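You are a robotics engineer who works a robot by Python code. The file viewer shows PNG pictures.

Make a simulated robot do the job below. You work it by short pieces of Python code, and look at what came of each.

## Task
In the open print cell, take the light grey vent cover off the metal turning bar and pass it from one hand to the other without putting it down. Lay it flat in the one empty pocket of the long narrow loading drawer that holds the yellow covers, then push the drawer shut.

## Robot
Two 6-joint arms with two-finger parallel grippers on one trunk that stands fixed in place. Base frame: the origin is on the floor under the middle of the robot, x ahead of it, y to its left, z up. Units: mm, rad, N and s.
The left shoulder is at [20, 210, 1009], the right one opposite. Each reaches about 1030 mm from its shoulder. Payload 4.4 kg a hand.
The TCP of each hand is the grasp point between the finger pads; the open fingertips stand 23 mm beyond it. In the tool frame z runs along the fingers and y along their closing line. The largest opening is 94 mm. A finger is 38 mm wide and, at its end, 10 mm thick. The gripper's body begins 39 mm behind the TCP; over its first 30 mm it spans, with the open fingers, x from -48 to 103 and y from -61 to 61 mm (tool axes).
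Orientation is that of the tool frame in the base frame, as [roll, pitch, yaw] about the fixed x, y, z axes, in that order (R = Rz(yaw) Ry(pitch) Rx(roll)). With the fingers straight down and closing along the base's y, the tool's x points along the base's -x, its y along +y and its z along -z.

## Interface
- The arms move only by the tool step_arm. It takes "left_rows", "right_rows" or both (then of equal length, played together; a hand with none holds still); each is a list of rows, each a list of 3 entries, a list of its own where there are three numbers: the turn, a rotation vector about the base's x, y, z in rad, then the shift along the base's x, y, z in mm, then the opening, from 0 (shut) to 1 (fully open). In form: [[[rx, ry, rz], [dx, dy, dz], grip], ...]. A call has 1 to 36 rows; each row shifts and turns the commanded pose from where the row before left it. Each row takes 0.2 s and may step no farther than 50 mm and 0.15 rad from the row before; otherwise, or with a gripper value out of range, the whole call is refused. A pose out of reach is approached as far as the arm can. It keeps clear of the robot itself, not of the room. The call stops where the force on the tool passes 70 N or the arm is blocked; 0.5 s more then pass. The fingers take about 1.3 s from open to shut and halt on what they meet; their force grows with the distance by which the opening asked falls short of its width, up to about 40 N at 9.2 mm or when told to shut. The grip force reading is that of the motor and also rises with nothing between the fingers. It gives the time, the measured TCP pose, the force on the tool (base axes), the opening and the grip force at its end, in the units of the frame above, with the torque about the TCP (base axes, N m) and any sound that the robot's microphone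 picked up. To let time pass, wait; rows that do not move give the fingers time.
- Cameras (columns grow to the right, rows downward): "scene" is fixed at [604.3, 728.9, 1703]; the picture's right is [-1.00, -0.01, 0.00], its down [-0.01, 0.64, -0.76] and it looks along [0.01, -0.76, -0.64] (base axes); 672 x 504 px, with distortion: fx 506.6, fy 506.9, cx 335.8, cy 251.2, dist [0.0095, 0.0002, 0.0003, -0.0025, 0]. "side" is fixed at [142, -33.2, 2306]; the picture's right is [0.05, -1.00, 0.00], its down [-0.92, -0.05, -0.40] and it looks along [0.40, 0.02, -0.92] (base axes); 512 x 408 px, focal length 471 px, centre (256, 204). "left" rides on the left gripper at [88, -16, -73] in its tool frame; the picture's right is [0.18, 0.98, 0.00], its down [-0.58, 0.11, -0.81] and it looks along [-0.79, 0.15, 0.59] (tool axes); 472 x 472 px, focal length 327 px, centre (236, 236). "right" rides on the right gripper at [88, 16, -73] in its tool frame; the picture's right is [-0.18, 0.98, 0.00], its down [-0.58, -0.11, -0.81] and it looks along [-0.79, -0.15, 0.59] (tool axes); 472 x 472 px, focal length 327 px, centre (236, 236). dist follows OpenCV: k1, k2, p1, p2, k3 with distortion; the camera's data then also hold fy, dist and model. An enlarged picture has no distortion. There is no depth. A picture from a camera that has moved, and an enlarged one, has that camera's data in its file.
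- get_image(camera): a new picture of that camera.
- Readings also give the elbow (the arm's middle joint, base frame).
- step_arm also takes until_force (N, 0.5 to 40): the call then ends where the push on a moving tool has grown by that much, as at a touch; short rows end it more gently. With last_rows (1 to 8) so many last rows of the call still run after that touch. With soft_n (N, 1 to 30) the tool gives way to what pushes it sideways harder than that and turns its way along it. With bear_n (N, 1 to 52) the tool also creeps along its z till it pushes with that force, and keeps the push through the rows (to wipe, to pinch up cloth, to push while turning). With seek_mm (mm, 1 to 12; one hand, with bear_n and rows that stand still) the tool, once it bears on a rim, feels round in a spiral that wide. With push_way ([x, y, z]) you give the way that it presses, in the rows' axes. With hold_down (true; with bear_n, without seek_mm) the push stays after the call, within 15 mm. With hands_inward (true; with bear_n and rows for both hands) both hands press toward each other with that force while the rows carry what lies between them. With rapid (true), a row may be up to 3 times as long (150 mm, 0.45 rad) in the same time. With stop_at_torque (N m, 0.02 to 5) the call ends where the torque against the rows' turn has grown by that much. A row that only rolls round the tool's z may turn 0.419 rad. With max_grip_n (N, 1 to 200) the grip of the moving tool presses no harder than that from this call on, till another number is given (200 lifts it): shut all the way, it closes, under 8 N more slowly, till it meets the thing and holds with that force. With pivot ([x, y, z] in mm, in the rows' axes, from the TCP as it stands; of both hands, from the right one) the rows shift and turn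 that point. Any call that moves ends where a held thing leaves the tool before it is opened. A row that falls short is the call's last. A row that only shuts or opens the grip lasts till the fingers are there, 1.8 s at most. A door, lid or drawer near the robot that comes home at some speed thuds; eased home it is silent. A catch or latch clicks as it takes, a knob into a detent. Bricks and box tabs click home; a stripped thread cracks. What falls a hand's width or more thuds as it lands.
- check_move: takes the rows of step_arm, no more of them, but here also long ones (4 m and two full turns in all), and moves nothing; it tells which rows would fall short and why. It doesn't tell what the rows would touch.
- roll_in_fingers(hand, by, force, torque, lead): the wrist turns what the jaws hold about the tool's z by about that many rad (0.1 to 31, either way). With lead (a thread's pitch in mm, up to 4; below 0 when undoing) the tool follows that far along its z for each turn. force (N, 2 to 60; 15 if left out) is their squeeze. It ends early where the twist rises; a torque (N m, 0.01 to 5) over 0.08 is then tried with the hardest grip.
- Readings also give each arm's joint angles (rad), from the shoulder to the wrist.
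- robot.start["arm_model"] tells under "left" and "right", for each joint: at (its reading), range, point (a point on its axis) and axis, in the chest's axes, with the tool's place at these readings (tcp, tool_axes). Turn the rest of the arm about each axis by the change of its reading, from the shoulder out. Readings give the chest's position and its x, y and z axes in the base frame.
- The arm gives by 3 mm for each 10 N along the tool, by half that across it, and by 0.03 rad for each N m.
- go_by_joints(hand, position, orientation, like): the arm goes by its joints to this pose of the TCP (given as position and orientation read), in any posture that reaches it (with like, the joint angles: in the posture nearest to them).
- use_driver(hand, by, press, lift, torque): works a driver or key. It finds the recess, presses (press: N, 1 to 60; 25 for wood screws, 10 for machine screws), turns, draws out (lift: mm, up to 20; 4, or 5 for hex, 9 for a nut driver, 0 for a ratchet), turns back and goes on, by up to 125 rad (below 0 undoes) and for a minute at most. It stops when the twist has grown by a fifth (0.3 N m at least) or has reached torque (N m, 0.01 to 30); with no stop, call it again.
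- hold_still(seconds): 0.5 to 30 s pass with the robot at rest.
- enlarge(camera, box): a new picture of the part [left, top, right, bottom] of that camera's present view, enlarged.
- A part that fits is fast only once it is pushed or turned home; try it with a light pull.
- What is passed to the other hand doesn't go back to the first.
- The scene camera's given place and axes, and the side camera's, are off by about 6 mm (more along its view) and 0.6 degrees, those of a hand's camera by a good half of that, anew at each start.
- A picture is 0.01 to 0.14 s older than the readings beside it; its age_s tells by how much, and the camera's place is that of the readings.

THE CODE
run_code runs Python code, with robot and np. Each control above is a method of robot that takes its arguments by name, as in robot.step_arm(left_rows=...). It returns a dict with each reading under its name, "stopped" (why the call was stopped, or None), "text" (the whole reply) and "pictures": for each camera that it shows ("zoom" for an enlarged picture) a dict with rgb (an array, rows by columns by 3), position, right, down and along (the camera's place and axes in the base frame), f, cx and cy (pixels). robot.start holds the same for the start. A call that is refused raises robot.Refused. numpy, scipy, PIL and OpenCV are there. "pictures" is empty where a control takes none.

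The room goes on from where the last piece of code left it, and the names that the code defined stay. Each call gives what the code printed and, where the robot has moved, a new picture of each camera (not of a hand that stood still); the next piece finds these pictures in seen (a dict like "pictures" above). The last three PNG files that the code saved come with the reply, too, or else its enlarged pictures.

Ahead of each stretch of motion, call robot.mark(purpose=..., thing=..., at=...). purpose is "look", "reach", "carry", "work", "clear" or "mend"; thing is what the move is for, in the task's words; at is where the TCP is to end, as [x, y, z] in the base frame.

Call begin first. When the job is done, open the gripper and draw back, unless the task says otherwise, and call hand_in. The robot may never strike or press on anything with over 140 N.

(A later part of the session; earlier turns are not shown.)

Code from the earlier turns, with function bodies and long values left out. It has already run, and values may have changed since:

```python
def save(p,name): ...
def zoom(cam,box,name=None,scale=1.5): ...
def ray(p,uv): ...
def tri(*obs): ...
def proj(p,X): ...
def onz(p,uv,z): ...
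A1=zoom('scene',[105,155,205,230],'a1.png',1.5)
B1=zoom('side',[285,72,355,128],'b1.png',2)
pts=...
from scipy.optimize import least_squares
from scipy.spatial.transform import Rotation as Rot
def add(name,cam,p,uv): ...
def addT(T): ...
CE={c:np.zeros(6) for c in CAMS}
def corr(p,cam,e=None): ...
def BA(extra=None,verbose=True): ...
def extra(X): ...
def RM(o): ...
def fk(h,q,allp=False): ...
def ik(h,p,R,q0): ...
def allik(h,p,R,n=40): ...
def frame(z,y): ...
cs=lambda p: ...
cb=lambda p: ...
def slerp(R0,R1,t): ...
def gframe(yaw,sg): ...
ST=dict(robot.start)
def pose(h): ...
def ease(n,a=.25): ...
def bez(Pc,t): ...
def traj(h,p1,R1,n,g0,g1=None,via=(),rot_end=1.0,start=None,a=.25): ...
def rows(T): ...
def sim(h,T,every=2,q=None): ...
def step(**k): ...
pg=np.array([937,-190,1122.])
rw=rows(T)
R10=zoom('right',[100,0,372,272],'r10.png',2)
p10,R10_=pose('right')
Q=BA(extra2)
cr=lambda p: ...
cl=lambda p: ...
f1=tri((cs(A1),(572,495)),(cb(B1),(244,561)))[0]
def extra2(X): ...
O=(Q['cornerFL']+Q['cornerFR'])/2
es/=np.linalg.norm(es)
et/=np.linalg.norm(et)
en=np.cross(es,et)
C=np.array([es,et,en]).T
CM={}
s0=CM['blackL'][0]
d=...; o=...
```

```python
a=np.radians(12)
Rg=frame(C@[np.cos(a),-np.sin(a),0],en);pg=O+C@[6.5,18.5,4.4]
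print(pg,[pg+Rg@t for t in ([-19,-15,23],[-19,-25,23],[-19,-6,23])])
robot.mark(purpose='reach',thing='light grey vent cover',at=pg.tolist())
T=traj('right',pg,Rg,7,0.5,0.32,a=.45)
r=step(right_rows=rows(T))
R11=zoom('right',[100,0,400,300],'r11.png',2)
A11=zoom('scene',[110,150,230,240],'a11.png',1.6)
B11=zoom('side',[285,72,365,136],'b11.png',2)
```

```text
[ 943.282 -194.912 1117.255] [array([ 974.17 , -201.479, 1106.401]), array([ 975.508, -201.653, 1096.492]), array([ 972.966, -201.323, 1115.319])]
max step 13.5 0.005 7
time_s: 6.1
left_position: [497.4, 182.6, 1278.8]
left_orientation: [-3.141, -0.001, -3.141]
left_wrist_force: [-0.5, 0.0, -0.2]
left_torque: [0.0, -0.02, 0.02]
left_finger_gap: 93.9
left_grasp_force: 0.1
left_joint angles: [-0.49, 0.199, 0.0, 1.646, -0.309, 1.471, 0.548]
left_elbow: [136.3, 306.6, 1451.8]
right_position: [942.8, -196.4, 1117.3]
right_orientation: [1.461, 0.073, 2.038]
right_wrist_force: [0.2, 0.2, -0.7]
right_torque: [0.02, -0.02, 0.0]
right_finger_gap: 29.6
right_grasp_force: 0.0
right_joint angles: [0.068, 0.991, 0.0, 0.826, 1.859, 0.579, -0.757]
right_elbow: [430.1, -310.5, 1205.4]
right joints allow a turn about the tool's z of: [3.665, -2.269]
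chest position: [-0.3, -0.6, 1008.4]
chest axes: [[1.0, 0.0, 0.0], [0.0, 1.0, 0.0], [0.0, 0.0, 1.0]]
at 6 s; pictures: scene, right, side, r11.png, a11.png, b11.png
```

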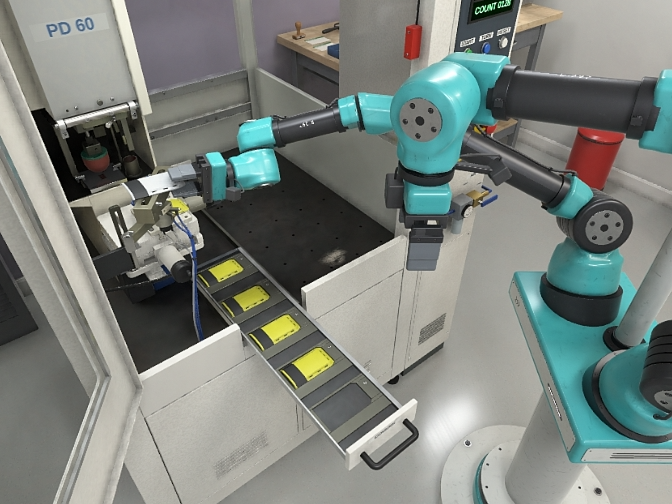

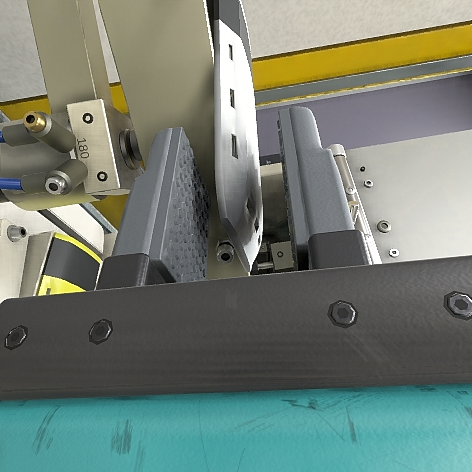

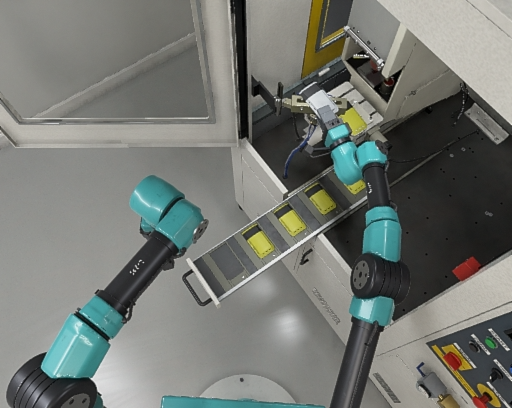

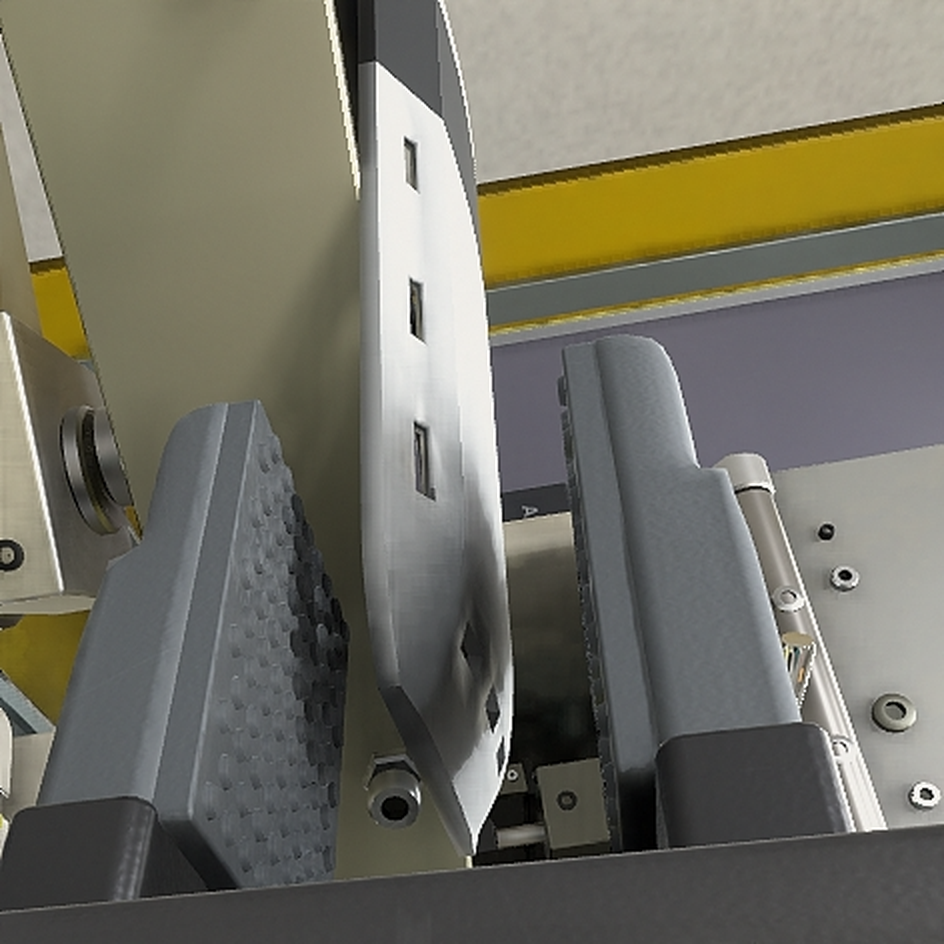

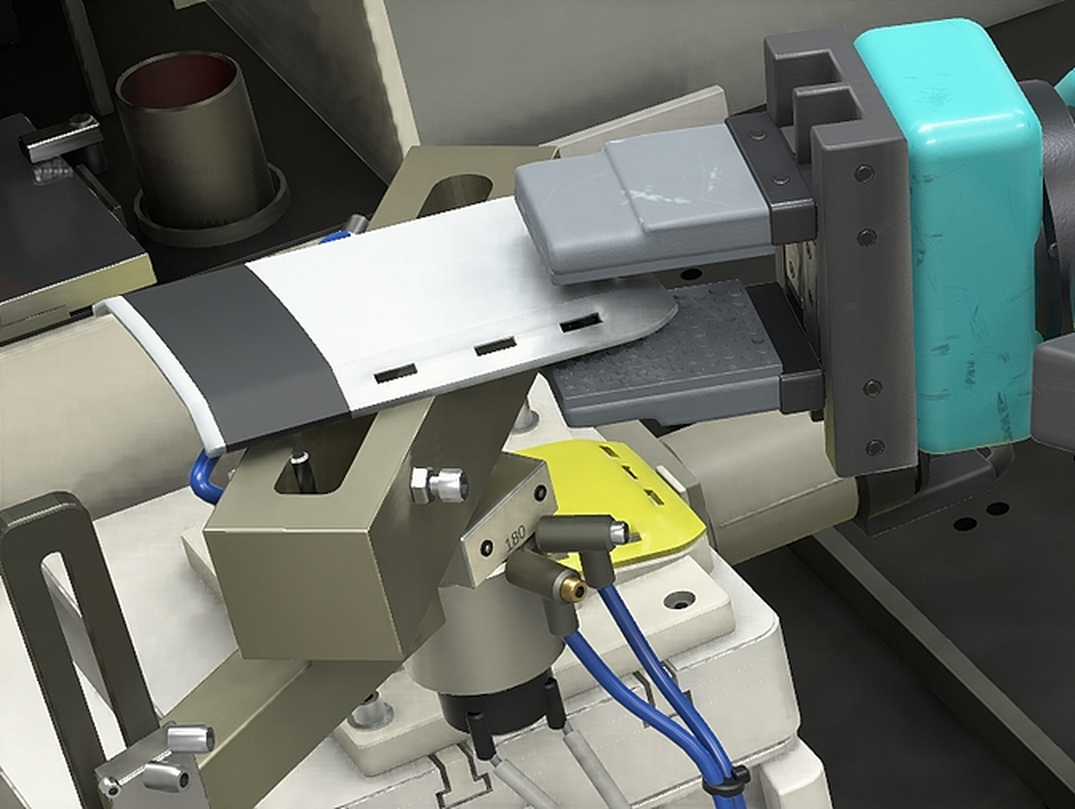

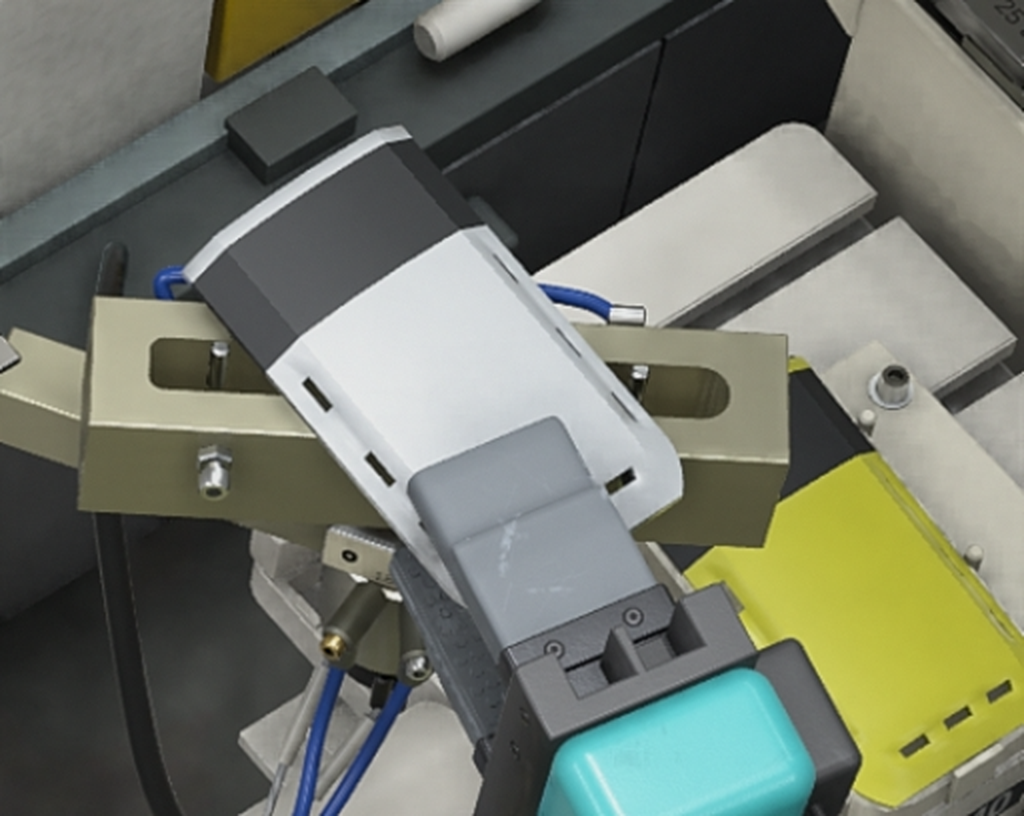

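```python
p11,R11_=pose('right')
addT({'ventL1':dict(R11=(411,163)),'ventL2':dict(R11=(416,310)),'ventL3':dict(R11=(423,460)),'screw2':dict(R11=(8,556))})
r=step(right_rows=[[[0,0,0],[0,0,0],0.0]],max_grip_n=14)
R12=zoom('right',[100,0,400,300],'r12.png',2)
A12=zoom('scene',[110,150,230,240],'a12.png',1.6)
B12=zoom('side',[285,72,365,136],'b12.png',2)
```

```text
time_s: 8.0
left_position: [497.4, 182.6, 1278.8]
left_orientation: [-3.141, -0.001, -3.141]
left_wrist_force: [0.2, -0.5, -0.5]
left_mean force: [-0.07, 0.03, 0.09]
left_torque: [-0.01, 0.02, -0.02]
left_finger_gap: 93.9
left_grasp_force: 0.1
left_joint angles: [-0.49, 0.199, 0.0, 1.646, -0.309, 1.471, 0.548]
left_elbow: [136.3, 306.6, 1451.8]
right_position: [942.4, -194.9, 1117.2]
right_orientation: [1.452, 0.077, 2.037]
right_wrist_force: [-0.5, 0.0, 3.1]
right_mean force: [0.2, 0.04, 0.44]
right_torque: [0.03, -0.25, -0.02]
right_finger_gap: 9.5
right_grasp_force: 22.0
right_joint angles: [0.068, 0.991, 0.0, 0.826, 1.868, 0.585, -0.768]
right_elbow: [430.3, -313.2, 1208.3]
right joints allow a turn about the tool's z of: [3.665, -2.269]
chest position: [-0.4, -0.6, 1008.4]
chest axes: [[1.0, 0.0, 0.0001], [0.0, 1.0, 0.0], [-0.0001, 0.0, 1.0]]
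at 8 s; pictures: scene, right, side, r12.png, a12.png, b12.png
```

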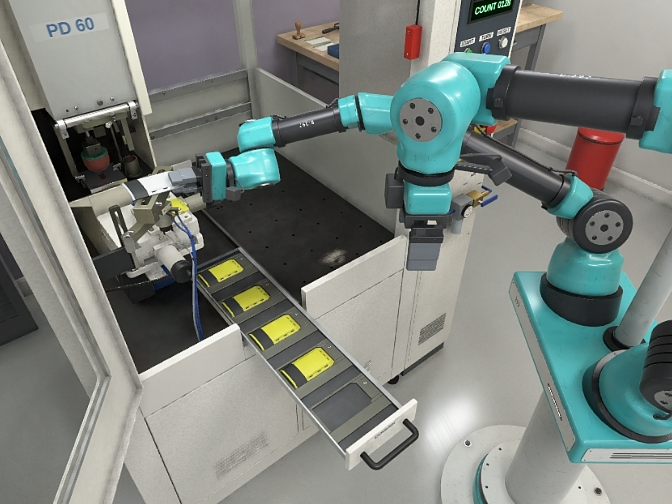

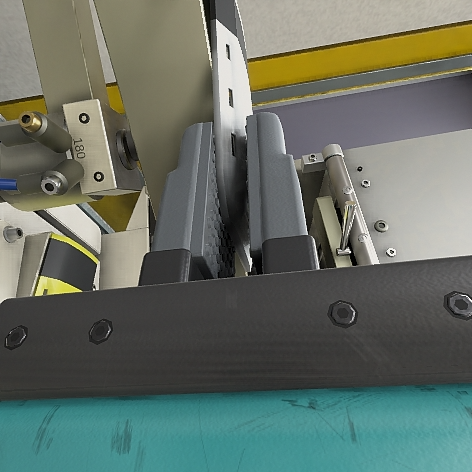

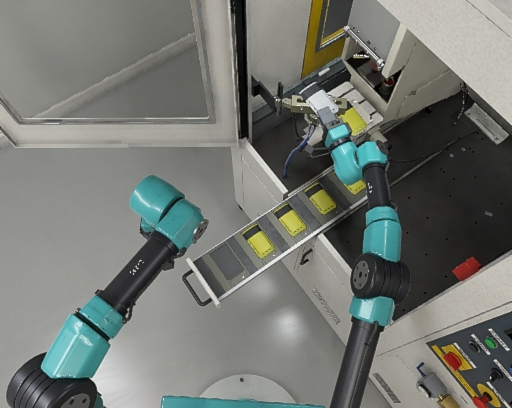

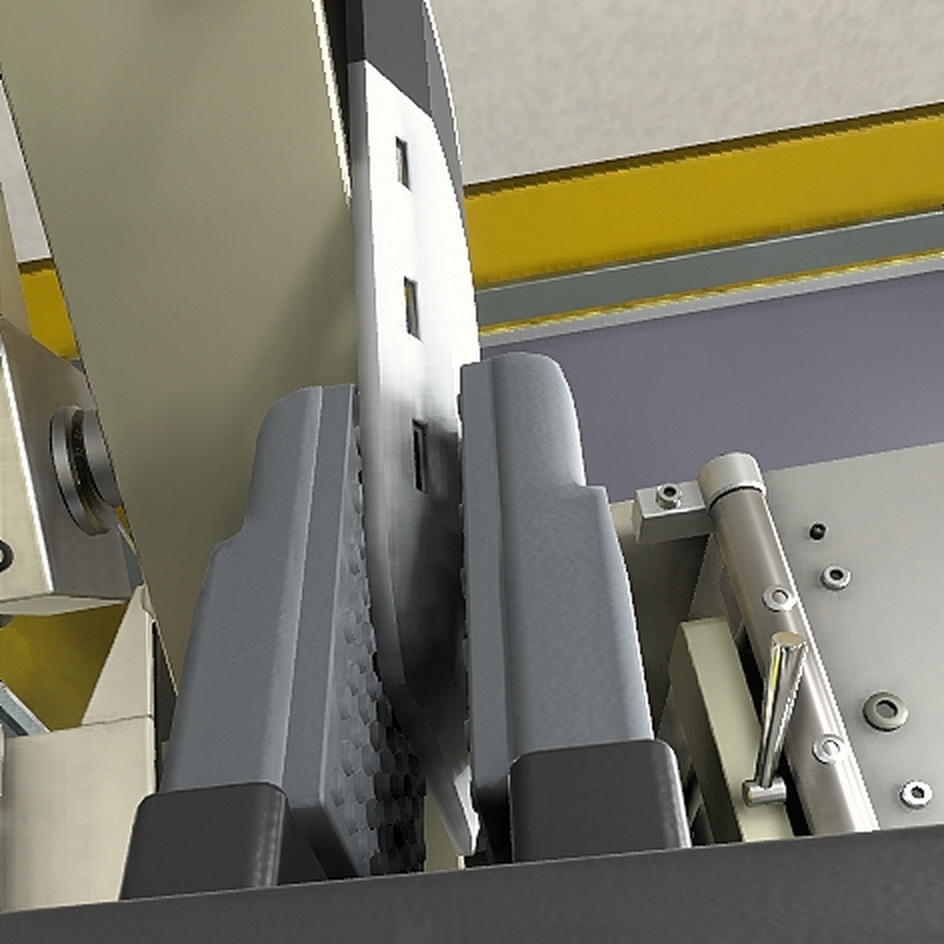

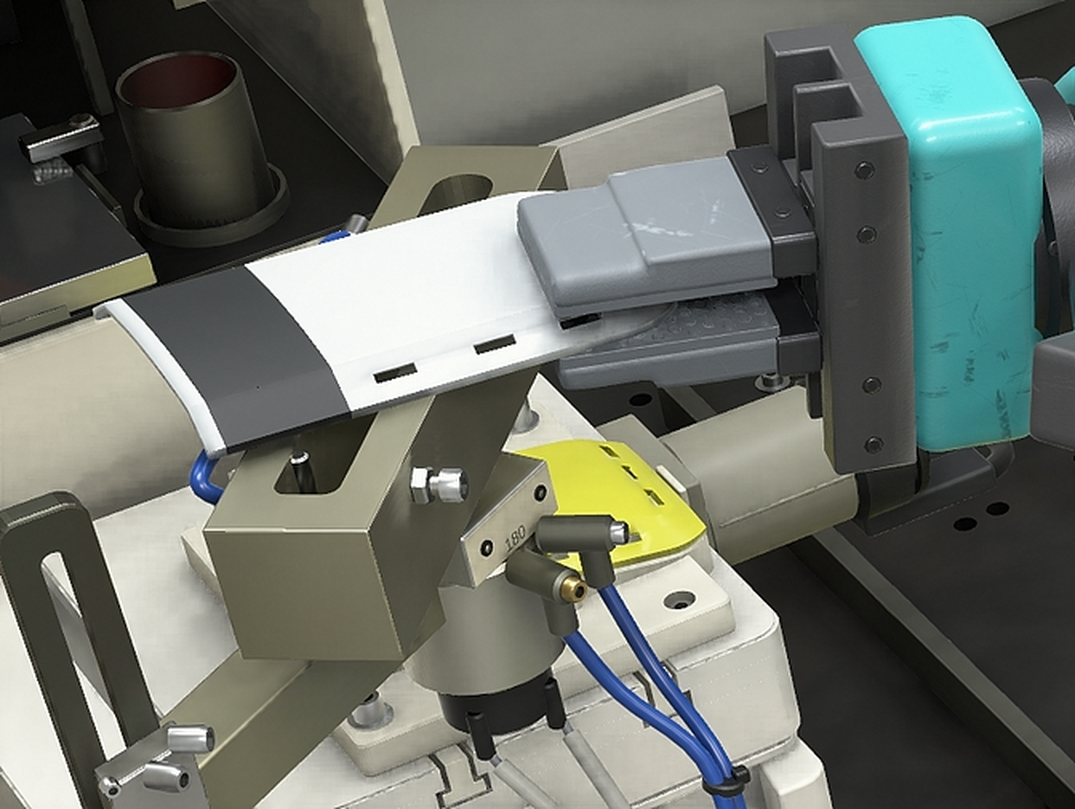

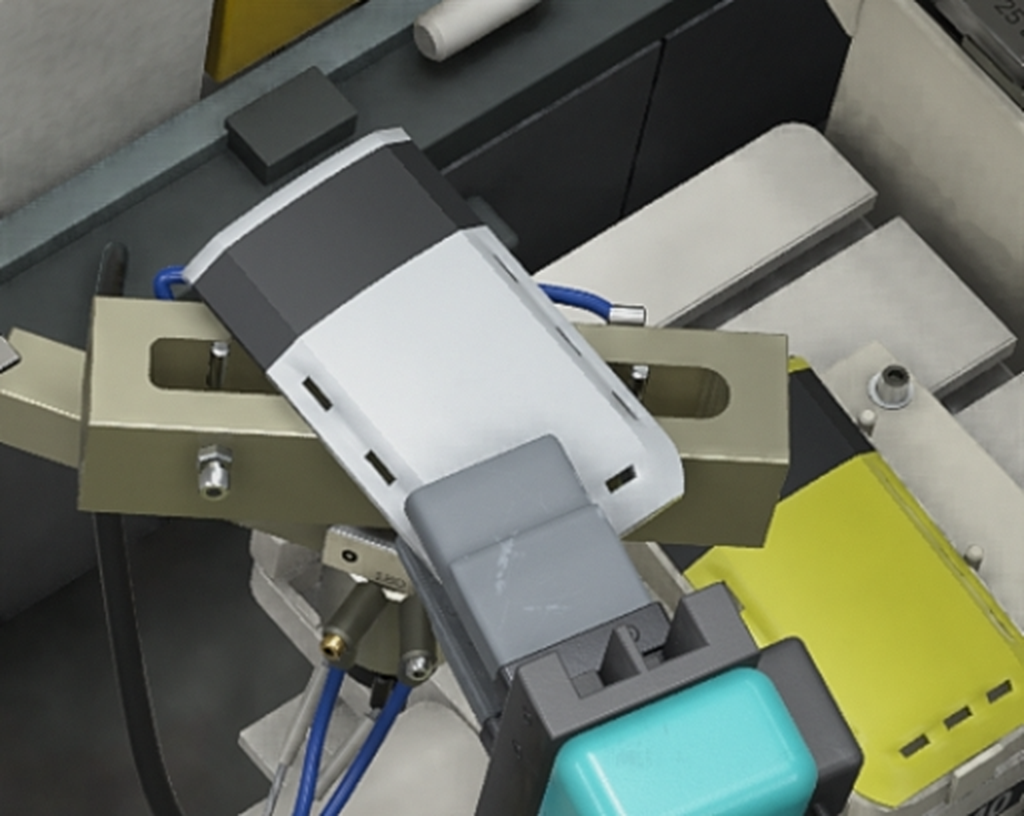

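```python
p,R=pose('right')
tgt=p+[-8,0,32]
robot.mark(purpose='carry',thing='light grey vent cover',at=tgt.tolist())
T=traj('right',tgt,R,5,0,0,via=[p+[0,0,20]],a=.5)
r=step(right_rows=rows(T))
R13=zoom('right',[100,0,400,300],'r13.png',2)
A13=zoom('scene',[105,140,225,230],'a13.png',1.6)
B13=zoom('side',[285,68,365,132],'b13.png',2)
```

```text
max step 10.2 0.0 5
time_s: 9.2
left_position: [497.4, 182.6, 1278.8]
left_orientation: [-3.141, -0.001, -3.141]
left_wrist_force: [0.2, -0.1, 0.8]
left_torque: [0.01, 0.01, 0.03]
left_finger_gap: 93.9
left_grasp_force: 0.0
left_joint angles: [-0.49, 0.199, 0.0, 1.646, -0.309, 1.471, 0.548]
left_elbow: [136.3, 306.6, 1451.8]
right_position: [934.6, -195.5, 1149.4]
right_orientation: [1.46, 0.074, 2.039]
right_wrist_force: [0.1, 0.3, -0.7]
right_torque: [0.0, -0.01, 0.03]
right_finger_gap: 8.6
right_grasp_force: 19.4
right_joint angles: [0.052, 0.941, 0.0, 0.846, 1.827, 0.557, -0.716]
right_elbow: [420.2, -309.7, 1228.8]
right joints allow a turn about the tool's z of: [3.665, -2.269]
chest position: [-0.3, -0.6, 1008.4]
chest axes: [[1.0, 0.0, 0.0], [0.0, 1.0, 0.0], [0.0, 0.0, 1.0]]
at 9 s; pictures: scene, right, side, r13.png, a13.png, b13.png
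```

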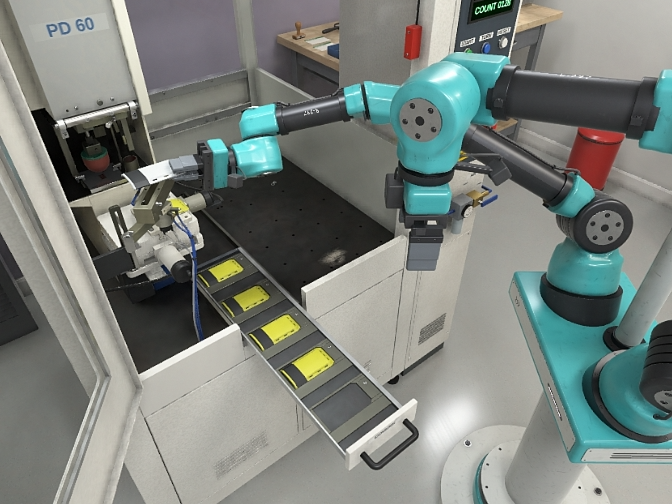

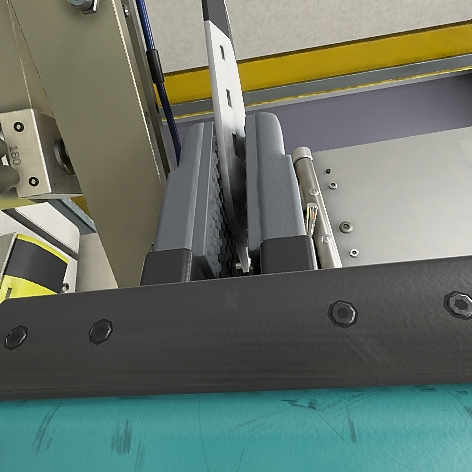

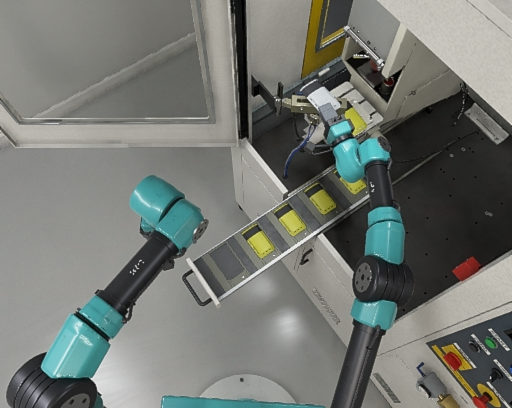

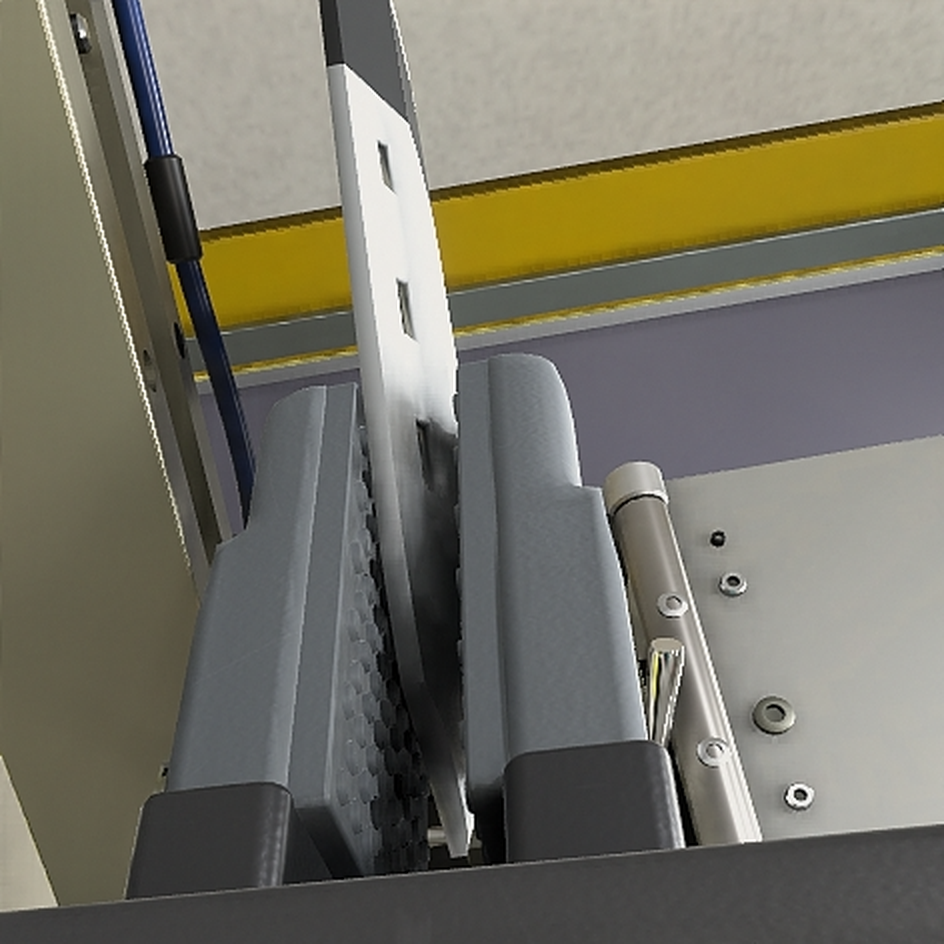

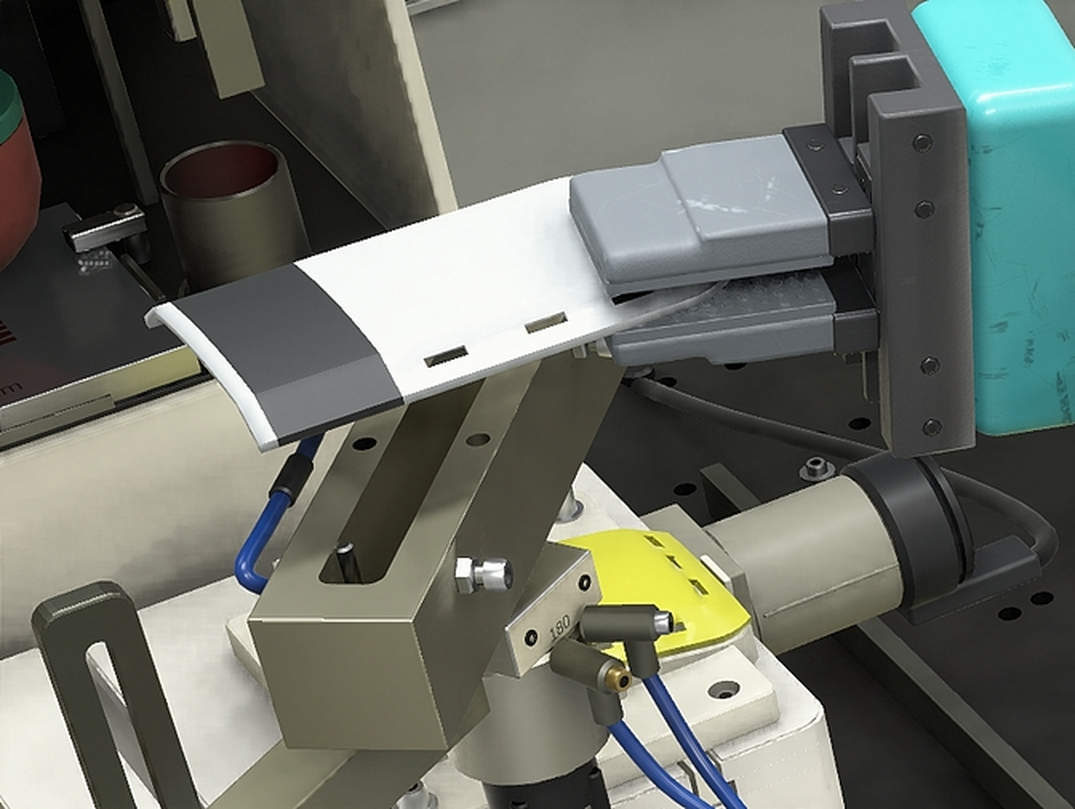

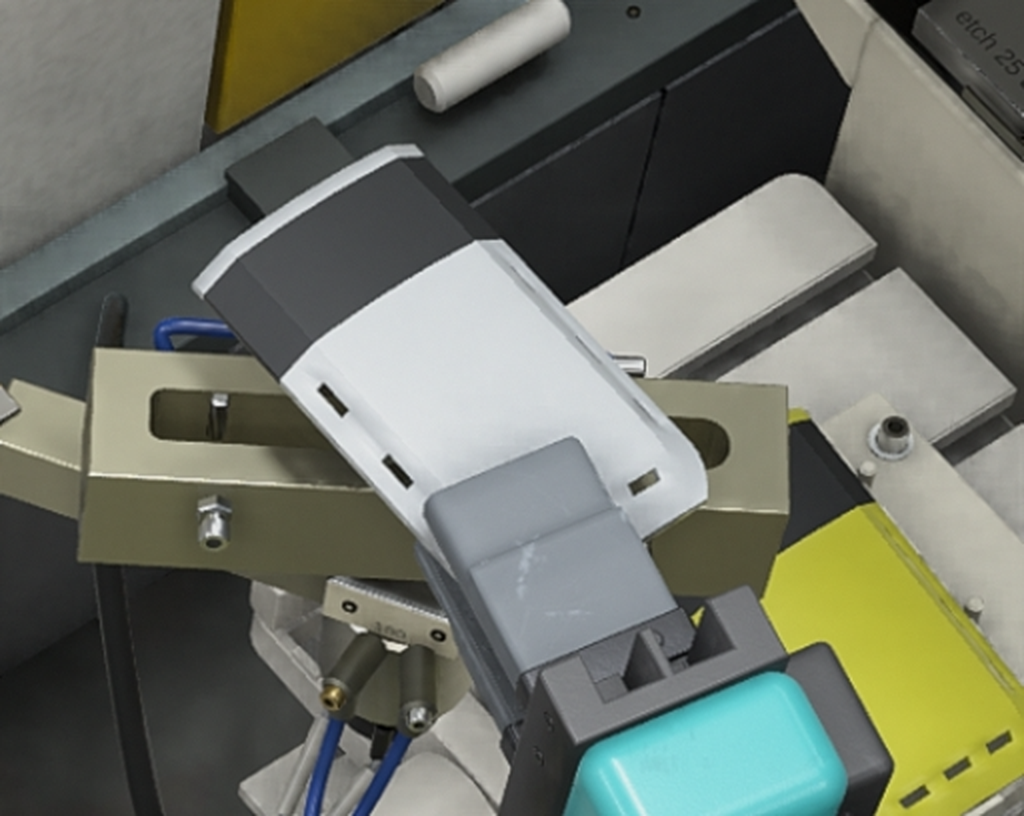

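```python
def fitcover(obs,O0,C0):
    def f(x):
        Cc=Rot.from_rotvec(x[3:]).as_matrix()@C0;Oc=O0+x[:3]
        return np.concatenate([w*(proj(p,Oc+Cc@CM[k])-uv) for p,k,uv,w in obs])
    s=least_squares(f,np.zeros(6),x_scale=[1,1,1,.01,.01,.01],loss='soft_l1',f_scale=2)
    print('res',np.round(np.linalg.norm(s.fun.reshape(-1,2),axis=1),1))
    return O0+s.x[:3],Rot.from_rotvec(s.x[3:]).as_matrix()@C0
def ob(p,d,w=1): return [(p,k,np.array(uv,float),w) for k,uv in d.items()]
obs=ob(cs(A13),dict(ventL1=(446,356),ventL2=(546,323),blackL=(401,398),cornerBL=(262,450),cornerBR=(146,317)))+ob(cb(B13),dict(ventL1=(332,400),ventL2=(397,470),ventE3=(644,482),cornerBL=(193,286),cornerBR=(414,145),blackL=(280,381),cornerFR=(707,498)))+ob(cr(R13),dict(ventL1=(386,168),ventL2=(405,309),blackL=(344,66)))
O1,C1=fitcover(obs,O+[-8,0,32],C);print(O1,'\n',C1)
p,R=pose('right');OinR=R.T@(O1-p);CinR=R.T@C1;print(OinR,'\n',CinR)
print('finger tip corners in cover frame',[C1.T@(p+R@t-O1) for t in ([19,-5,23],[19,-15,23],[19,5,23],[19,15,23],[-19,5,23])])
dv=Q['s1']-Q['screw'];dv[2]=0;dv/=np.linalg.norm(dv);u=np.array([-dv[1],dv[0],0]);print('drawer dir',dv,'u',u,np.degrees(np.arctan2(u[1],u[0])))
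Cp=np.array([u,-dv,[0,0,1]]).T
for yawd in (0,15):
 for Oh in ([700,-20,1020],[660,0,1020],[720,0,1050],[650,20,980]):
  Ch=Rot.from_rotvec([0,0,np.radians(yawd)]).as_matrix()@Cp
  Oh=np.array(Oh,float);Rh=Ch@CinR.T;ph=Oh-Rh@OinR
  q,e=ik('right',ph,Rh,ST['right_joint angles']);print(yawd,Oh,'R',np.round(q,2),round(e,1),np.round(fk('right',q,True)[2][[3,5]]).tolist())
  for sg in (1,-1):
    Rl=frame([0,0,-1],sg*Ch[:,1]);pl=Oh+Ch@[63,0,19]
    q,e=ik('left',pl,Rl,np.array(ST['left_joint angles'])+[0,0,0,0,0,0,0 if sg>0 else -2.4]);print('    L',sg,np.round(q,2),round(e,1),np.round(fk('left',q,True)[2][[3,5]]).tolist())
```

```text
res [1.7 1.9 1.9 2.  0.9 0.7 1.3 2.4 1.6 2.  2.8 1.7 1.  2.6 3.6]
[ 941.981 -213.647 1146.949] 
 [[ 0.773 -0.634 -0.033]
 [ 0.634  0.773  0.02 ]
 [ 0.012 -0.036  0.999]]
[-19.29   -3.687  -2.023] 
 [[ 0.216  0.976 -0.041]
 [-0.08   0.059  0.995]
 [ 0.973 -0.211  0.091]]
finger tip corners in cover frame [array([32.715, 31.989, -0.611]), array([ 33.513,  31.394, -10.561]), array([31.918, 32.584,  9.34 ]), array([31.121, 33.179, 19.29 ]), array([23.722, -4.489, 10.899])]
drawer dir [ 0.628 -0.778  0.   ] u [0.778 0.628 0.   ] 38.93756181153985
0 [ 700.  -20. 1020.] R [-0.11  0.82  0.    1.92  2.74  1.13 -1.77] 0.0 [[387.0, -273.0, 1295.0], [535.0, -81.0, 1007.0]]
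    L 1 [-0.42  0.96  0.    1.06 -0.33  1.28  1.22] 0.0 [[392.0, 135.0, 1285.0], [749.0, 20.0, 1216.0]]
    L -1 [-0.42  0.96  0.    1.06 -0.33  1.28 -1.92] 0.0 [[392.0, 135.0, 1285.0], [749.0, 19.0, 1216.0]]
0 [ 660.    0. 1020.] R [-0.15  0.8   0.    2.04  2.8   1.22 -1.82] 0.0 [[380.0, -260.0, 1305.0], [495.0, -61.0, 1007.0]]
    L 1 [-0.41  0.84  0.    1.29 -0.35  1.17  1.26] 0.0 [[364.0, 163.0, 1324.0], [709.0, 40.0, 1216.0]]
    L -1 [-0.41  0.84  0.    1.29 -0.35  1.17 -1.88] 0.0 [[364.0, 163.0, 1324.0], [709.0, 39.0, 1216.0]]
0 [ 720.    0. 1050.] R [-0.15  0.8   0.    1.85  2.77  1.04 -1.75] 0.0 [[380.0, -259.0, 1305.0], [555.0, -61.0, 1037.0]]
    L 1 [-0.4   0.99  0.    0.91 -0.33  1.39  1.16] 0.0 [[401.0, 136.0, 1273.0], [769.0, 40.0, 1246.0]]
    L -1 [-0.4   0.99  0.    0.91 -0.33  1.39 -1.98] 0.0 [[401.0, 136.0, 1273.0], [769.0, 39.0, 1246.0]]
0 [650.  20. 980.] R [-0.16  0.89  0.    2.05  2.82  1.31 -1.86] 0.0 [[404.0, -241.0, 1276.0], [485.0, -41.0, 967.0]]
    L 1 [-0.38  0.83  0.    1.41 -0.37  1.06  1.27] 0.0 [[367.0, 178.0, 1323.0], [699.0, 60.0, 1176.0]]
    L -1 [-0.38  0.83  0.    1.41 -0.37  1.06 -1.87] 0.0 [[367.0, 178.0, 1323.0], [699.0, 59.0, 1176.0]]
15 [ 700.  -20. 1020.] R [-0.06  0.8   0.    1.82  2.36  1.04 -1.51] 0.0 [[385.0, -290.0, 1293.0], [557.0, -122.0, 1007.0]]
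    L 1 [-0.41  0.92  0.    1.15 -0.34  1.24  1.49] 0.0 [[383.0, 147.0, 1299.0], [737.0, 31.0, 1216.0]]
    L -1 [-0.41  0.92  0.    1.15 -0.34  1.24 -1.65] 0.0 [[383.0, 147.0, 1299.0], [737.0, 31.0, 1216.0]]
15 [ 660.    0. 1020.] R [-0.1   0.78  0.    1.94  2.43  1.1  -1.6 ] 0.0 [[377.0, -282.0, 1304.0], [517.0, -102.0, 1007.0]]
    L 1 [-0.41  0.81  0.    1.36 -0.35  1.14  1.52] 0.0 [[355.0, 174.0, 1335.0], [697.0, 51.0, 1216.0]]
    L -1 [-0.41  0.81  0.    1.36 -0.35  1.14 -1.62] 0.0 [[355.0, 174.0, 1335.0], [697.0, 51.0, 1216.0]]
15 [ 720.    0. 1050.] R [-0.11  0.79  0.    1.74  2.37  0.95 -1.46] 0.0 [[380.0, -276.0, 1303.0], [577.0, -102.0, 1037.0]]
    L 1 [-0.39  0.94  0.    1.   -0.33  1.35  1.43] 0.0 [[391.0, 150.0, 1290.0], [757.0, 51.0, 1246.0]]
    L -1 [-0.39  0.94  0.    1.   -0.33  1.35 -1.71] 0.0 [[391.0, 150.0, 1290.0], [757.0, 51.0, 1246.0]]
15 [650.  20. 980.] R [-0.1   0.87  0.    1.96  2.47  1.18 -1.68] 0.0 [[401.0, -265.0, 1276.0], [507.0, -82.0, 967.0]]
    L 1 [-0.37  0.8   0.    1.47 -0.38  1.03  1.53] 0.0 [[359.0, 188.0, 1332.0], [687.0, 71.0, 1176.0]]
    L -1 [-0.37  0.8   0.    1.47 -0.38  1.03 -1.61] 0.0 [[359.0, 188.0, 1332.0], [687.0, 71.0, 1176.0]]
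at 9 s; pictures: none, as the robot has not moved
```

```python
Ch=Rot.from_rotvec([0,0,np.radians(8)]).as_matrix()@Cp
Oh=np.array([700.,-45,990]);Rh=Ch@CinR.T;ph=Oh-Rh@OinR
Rl=frame([0,0,-1],Ch[:,1]);plg=Oh+Ch@[60,0,20];pl=plg+[0,0,38]
p,R=pose('right')
TR=traj('right',ph,Rh,15,0,0,via=[p+[-125,10,5],ph+[25,-40,70]],a=.3)
TL=traj('left',pl,Rl,15,1.0,0.92,via=[pl+[-10,10,120]],a=.3)
sim('right',TR);sim('left',TL)
for (p_,R_,_) in TR[:9]:
    Oc=p_+R_@OinR;Cc=R_@CinR;print([np.round(Oc+Cc@CM[k]).tolist() for k in ('cornerBL','cornerBR')])
rr,rl=rows(TR),rows(TL)
cm=robot.check_move(right_rows=rr,left_rows=rl);print(cm['text'])
if 'every row is in reach' in cm['text']:
    robot.mark(purpose='carry',thing='light grey vent cover',at=ph.tolist())
    r=step(right_rows=rr,left_rows=rl)
    L14=zoom('left',[0,0,472,472],'l14.png',2)
    c=proj(cs(robot.start['pictures']['scene']),plg);A14=zoom('scene',[int(c[0]-65),int(c[1]-55),int(c[0]+75),int(c[1]+50)],'a14.png',1.6)
    R14=zoom('right',[100,0,400,300],'r14.png',2)
```

```text
0 [ 935. -196. 1149.] [ 0.05  0.94  0.    0.84  1.82  0.55 -0.71] 0.0 elb [ 422. -312. 1229.] wr [ 778. -276. 1130.]
2 [ 913. -193. 1149.] [ 0.06  0.89  0.    0.96  1.9   0.58 -0.81] 0.0 elb [ 408. -321. 1248.] wr [ 758. -275. 1130.]
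4 [ 863. -178. 1142.] [ 0.06  0.79  0.    1.21  2.07  0.66 -1.02] 0.0 elb [ 380. -335. 1283.] wr [ 709. -263. 1123.]
6 [ 810. -149. 1121.] [ 0.06  0.73  0.    1.45  2.22  0.76 -1.22] 0.0 elb [ 360. -339. 1305.] wr [ 657. -237. 1103.]
8 [ 764. -114. 1091.] [ 0.04  0.71  0.    1.64  2.33  0.86 -1.38] 0.0 elb [ 356. -334. 1312.] wr [ 614. -205. 1074.]
10 [ 728.  -77. 1056.] [ 0.01  0.74  0.    1.77  2.42  0.97 -1.51] 0.0 elb [ 365. -323. 1306.] wr [ 580. -172. 1039.]
12 [ 703.  -46. 1020.] [-0.01  0.79  0.    1.85  2.47  1.06 -1.6 ] 0.0 elb [ 382. -309. 1290.] wr [ 556. -144. 1003.]
14 [692. -30. 996.] [-0.02  0.84  0.    1.87  2.48  1.11 -1.64] 0.0 elb [ 394. -301. 1277.] wr [ 546. -130.  980.]
15 [690. -28. 993.] [-0.02  0.84  0.    1.87  2.49  1.11 -1.64] 0.0 elb [ 396. -300. 1275.] wr [ 545. -128.  977.]
0 [ 497.  183. 1279.] [-0.49  0.2   0.    1.64 -0.31  1.47  0.55] 0.0 elb [ 136.  305. 1453.] wr [ 498.  183. 1456.]
2 [ 523.  163. 1266.] [-0.49  0.27  0.    1.6  -0.31  1.45  0.6 ] 0.0 elb [ 163.  288. 1448.] wr [ 524.  163. 1443.]
4 [ 583.  119. 1234.] [-0.49  0.43  0.    1.48 -0.31  1.42  0.73] 0.0 elb [ 224.  247. 1429.] wr [ 583.  119. 1411.]
6 [ 640.   76. 1195.] [-0.48  0.6   0.    1.33 -0.31  1.4   0.87] 0.0 elb [ 282.  205. 1398.] wr [ 640.   76. 1372.]
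8 [ 685.   42. 1156.] [-0.48  0.74  0.    1.19 -0.31  1.39  1.01] 0.0 elb [ 326.  169. 1362.] wr [ 685.   42. 1333.]
10 [ 717.   18. 1116.] [-0.47  0.85  0.    1.09 -0.32  1.37  1.14] 0.0 elb [ 358.  144. 1327.] wr [ 717.   18. 1293.]
12 [ 735.    4. 1077.] [-0.46  0.93  0.    1.05 -0.32  1.34  1.28] 0.0 elb [ 378.  129. 1301.] wr [ 735.    4. 1254.]
14 [ 741.   -1. 1052.] [-0.45  0.96  0.    1.06 -0.33  1.3   1.37] 0.0 elb [ 385.  125. 1290.] wr [ 741.   -1. 1229.]
15 [ 741.   -1. 1048.] [-0.45  0.96  0.    1.06 -0.33  1.29  1.38] 0.0 elb [ 386.  124. 1289.] wr [ 741.   -1. 1225.]
[[1010.0, -115.0, 1147.0], [1052.0, -166.0, 1150.0]]
[[1005.0, -115.0, 1147.0], [1046.0, -165.0, 1150.0]]
[[989.0, -112.0, 1147.0], [1031.0, -162.0, 1149.0]]
[[965.0, -106.0, 1145.0], [1007.0, -156.0, 1147.0]]
[[936.0, -95.0, 1139.0], [979.0, -145.0, 1141.0]]
[[908.0, -82.0, 1130.0], [951.0, -130.0, 1132.0]]
[[881.0, -65.0, 1118.0], [925.0, -114.0, 1120.0]]
[[857.0, -47.0, 1104.0], [901.0, -95.0, 1106.0]]
[[834.0, -28.0, 1088.0], [879.0, -76.0, 1090.0]]
max step 32.4 0.012 15
max step 43.2 0.07 15
every row is in reach
time_s: 12.7
left_position: [741.3, -1.3, 1048.5]
left_orientation: [-3.138, 0.001, -2.321]
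left_wrist_force: [-0.2, 0.0, 0.3]
left_torque: [0.0, -0.02, -0.02]
left_finger_gap: 87.9
left_grasp_force: 0.0
left_joint angles: [-0.449, 0.96, 0.0, 1.061, -0.328, 1.29, 1.388]
left_elbow: [388.3, 123.2, 1288.6]
right_position: [690.7, -27.8, 992.8]
right_orientation: [1.479, 0.048, 2.17]
right_wrist_force: [0.0, -0.2, 0.6]
right_torque: [-0.01, -0.01, 0.02]
right_finger_gap: 8.6
right_grasp_force: 19.5
right_joint angles: [-0.019, 0.845, 0.0, 1.874, 2.489, 1.119, -1.655]
right_elbow: [398.2, -297.8, 1274.2]
left joints allow a turn about the tool's z of: [4.363, -1.571]
right joints allow a turn about the tool's z of: [4.538, -1.222]
chest position: [-0.3, -0.6, 1008.4]
chest axes: [[1.0, 0.0, 0.0], [0.0, 1.0, 0.0], [0.0, 0.0, 1.0]]
at 13 s; pictures: scene, right, left, side, l14.png, a14.png, r14.png
```

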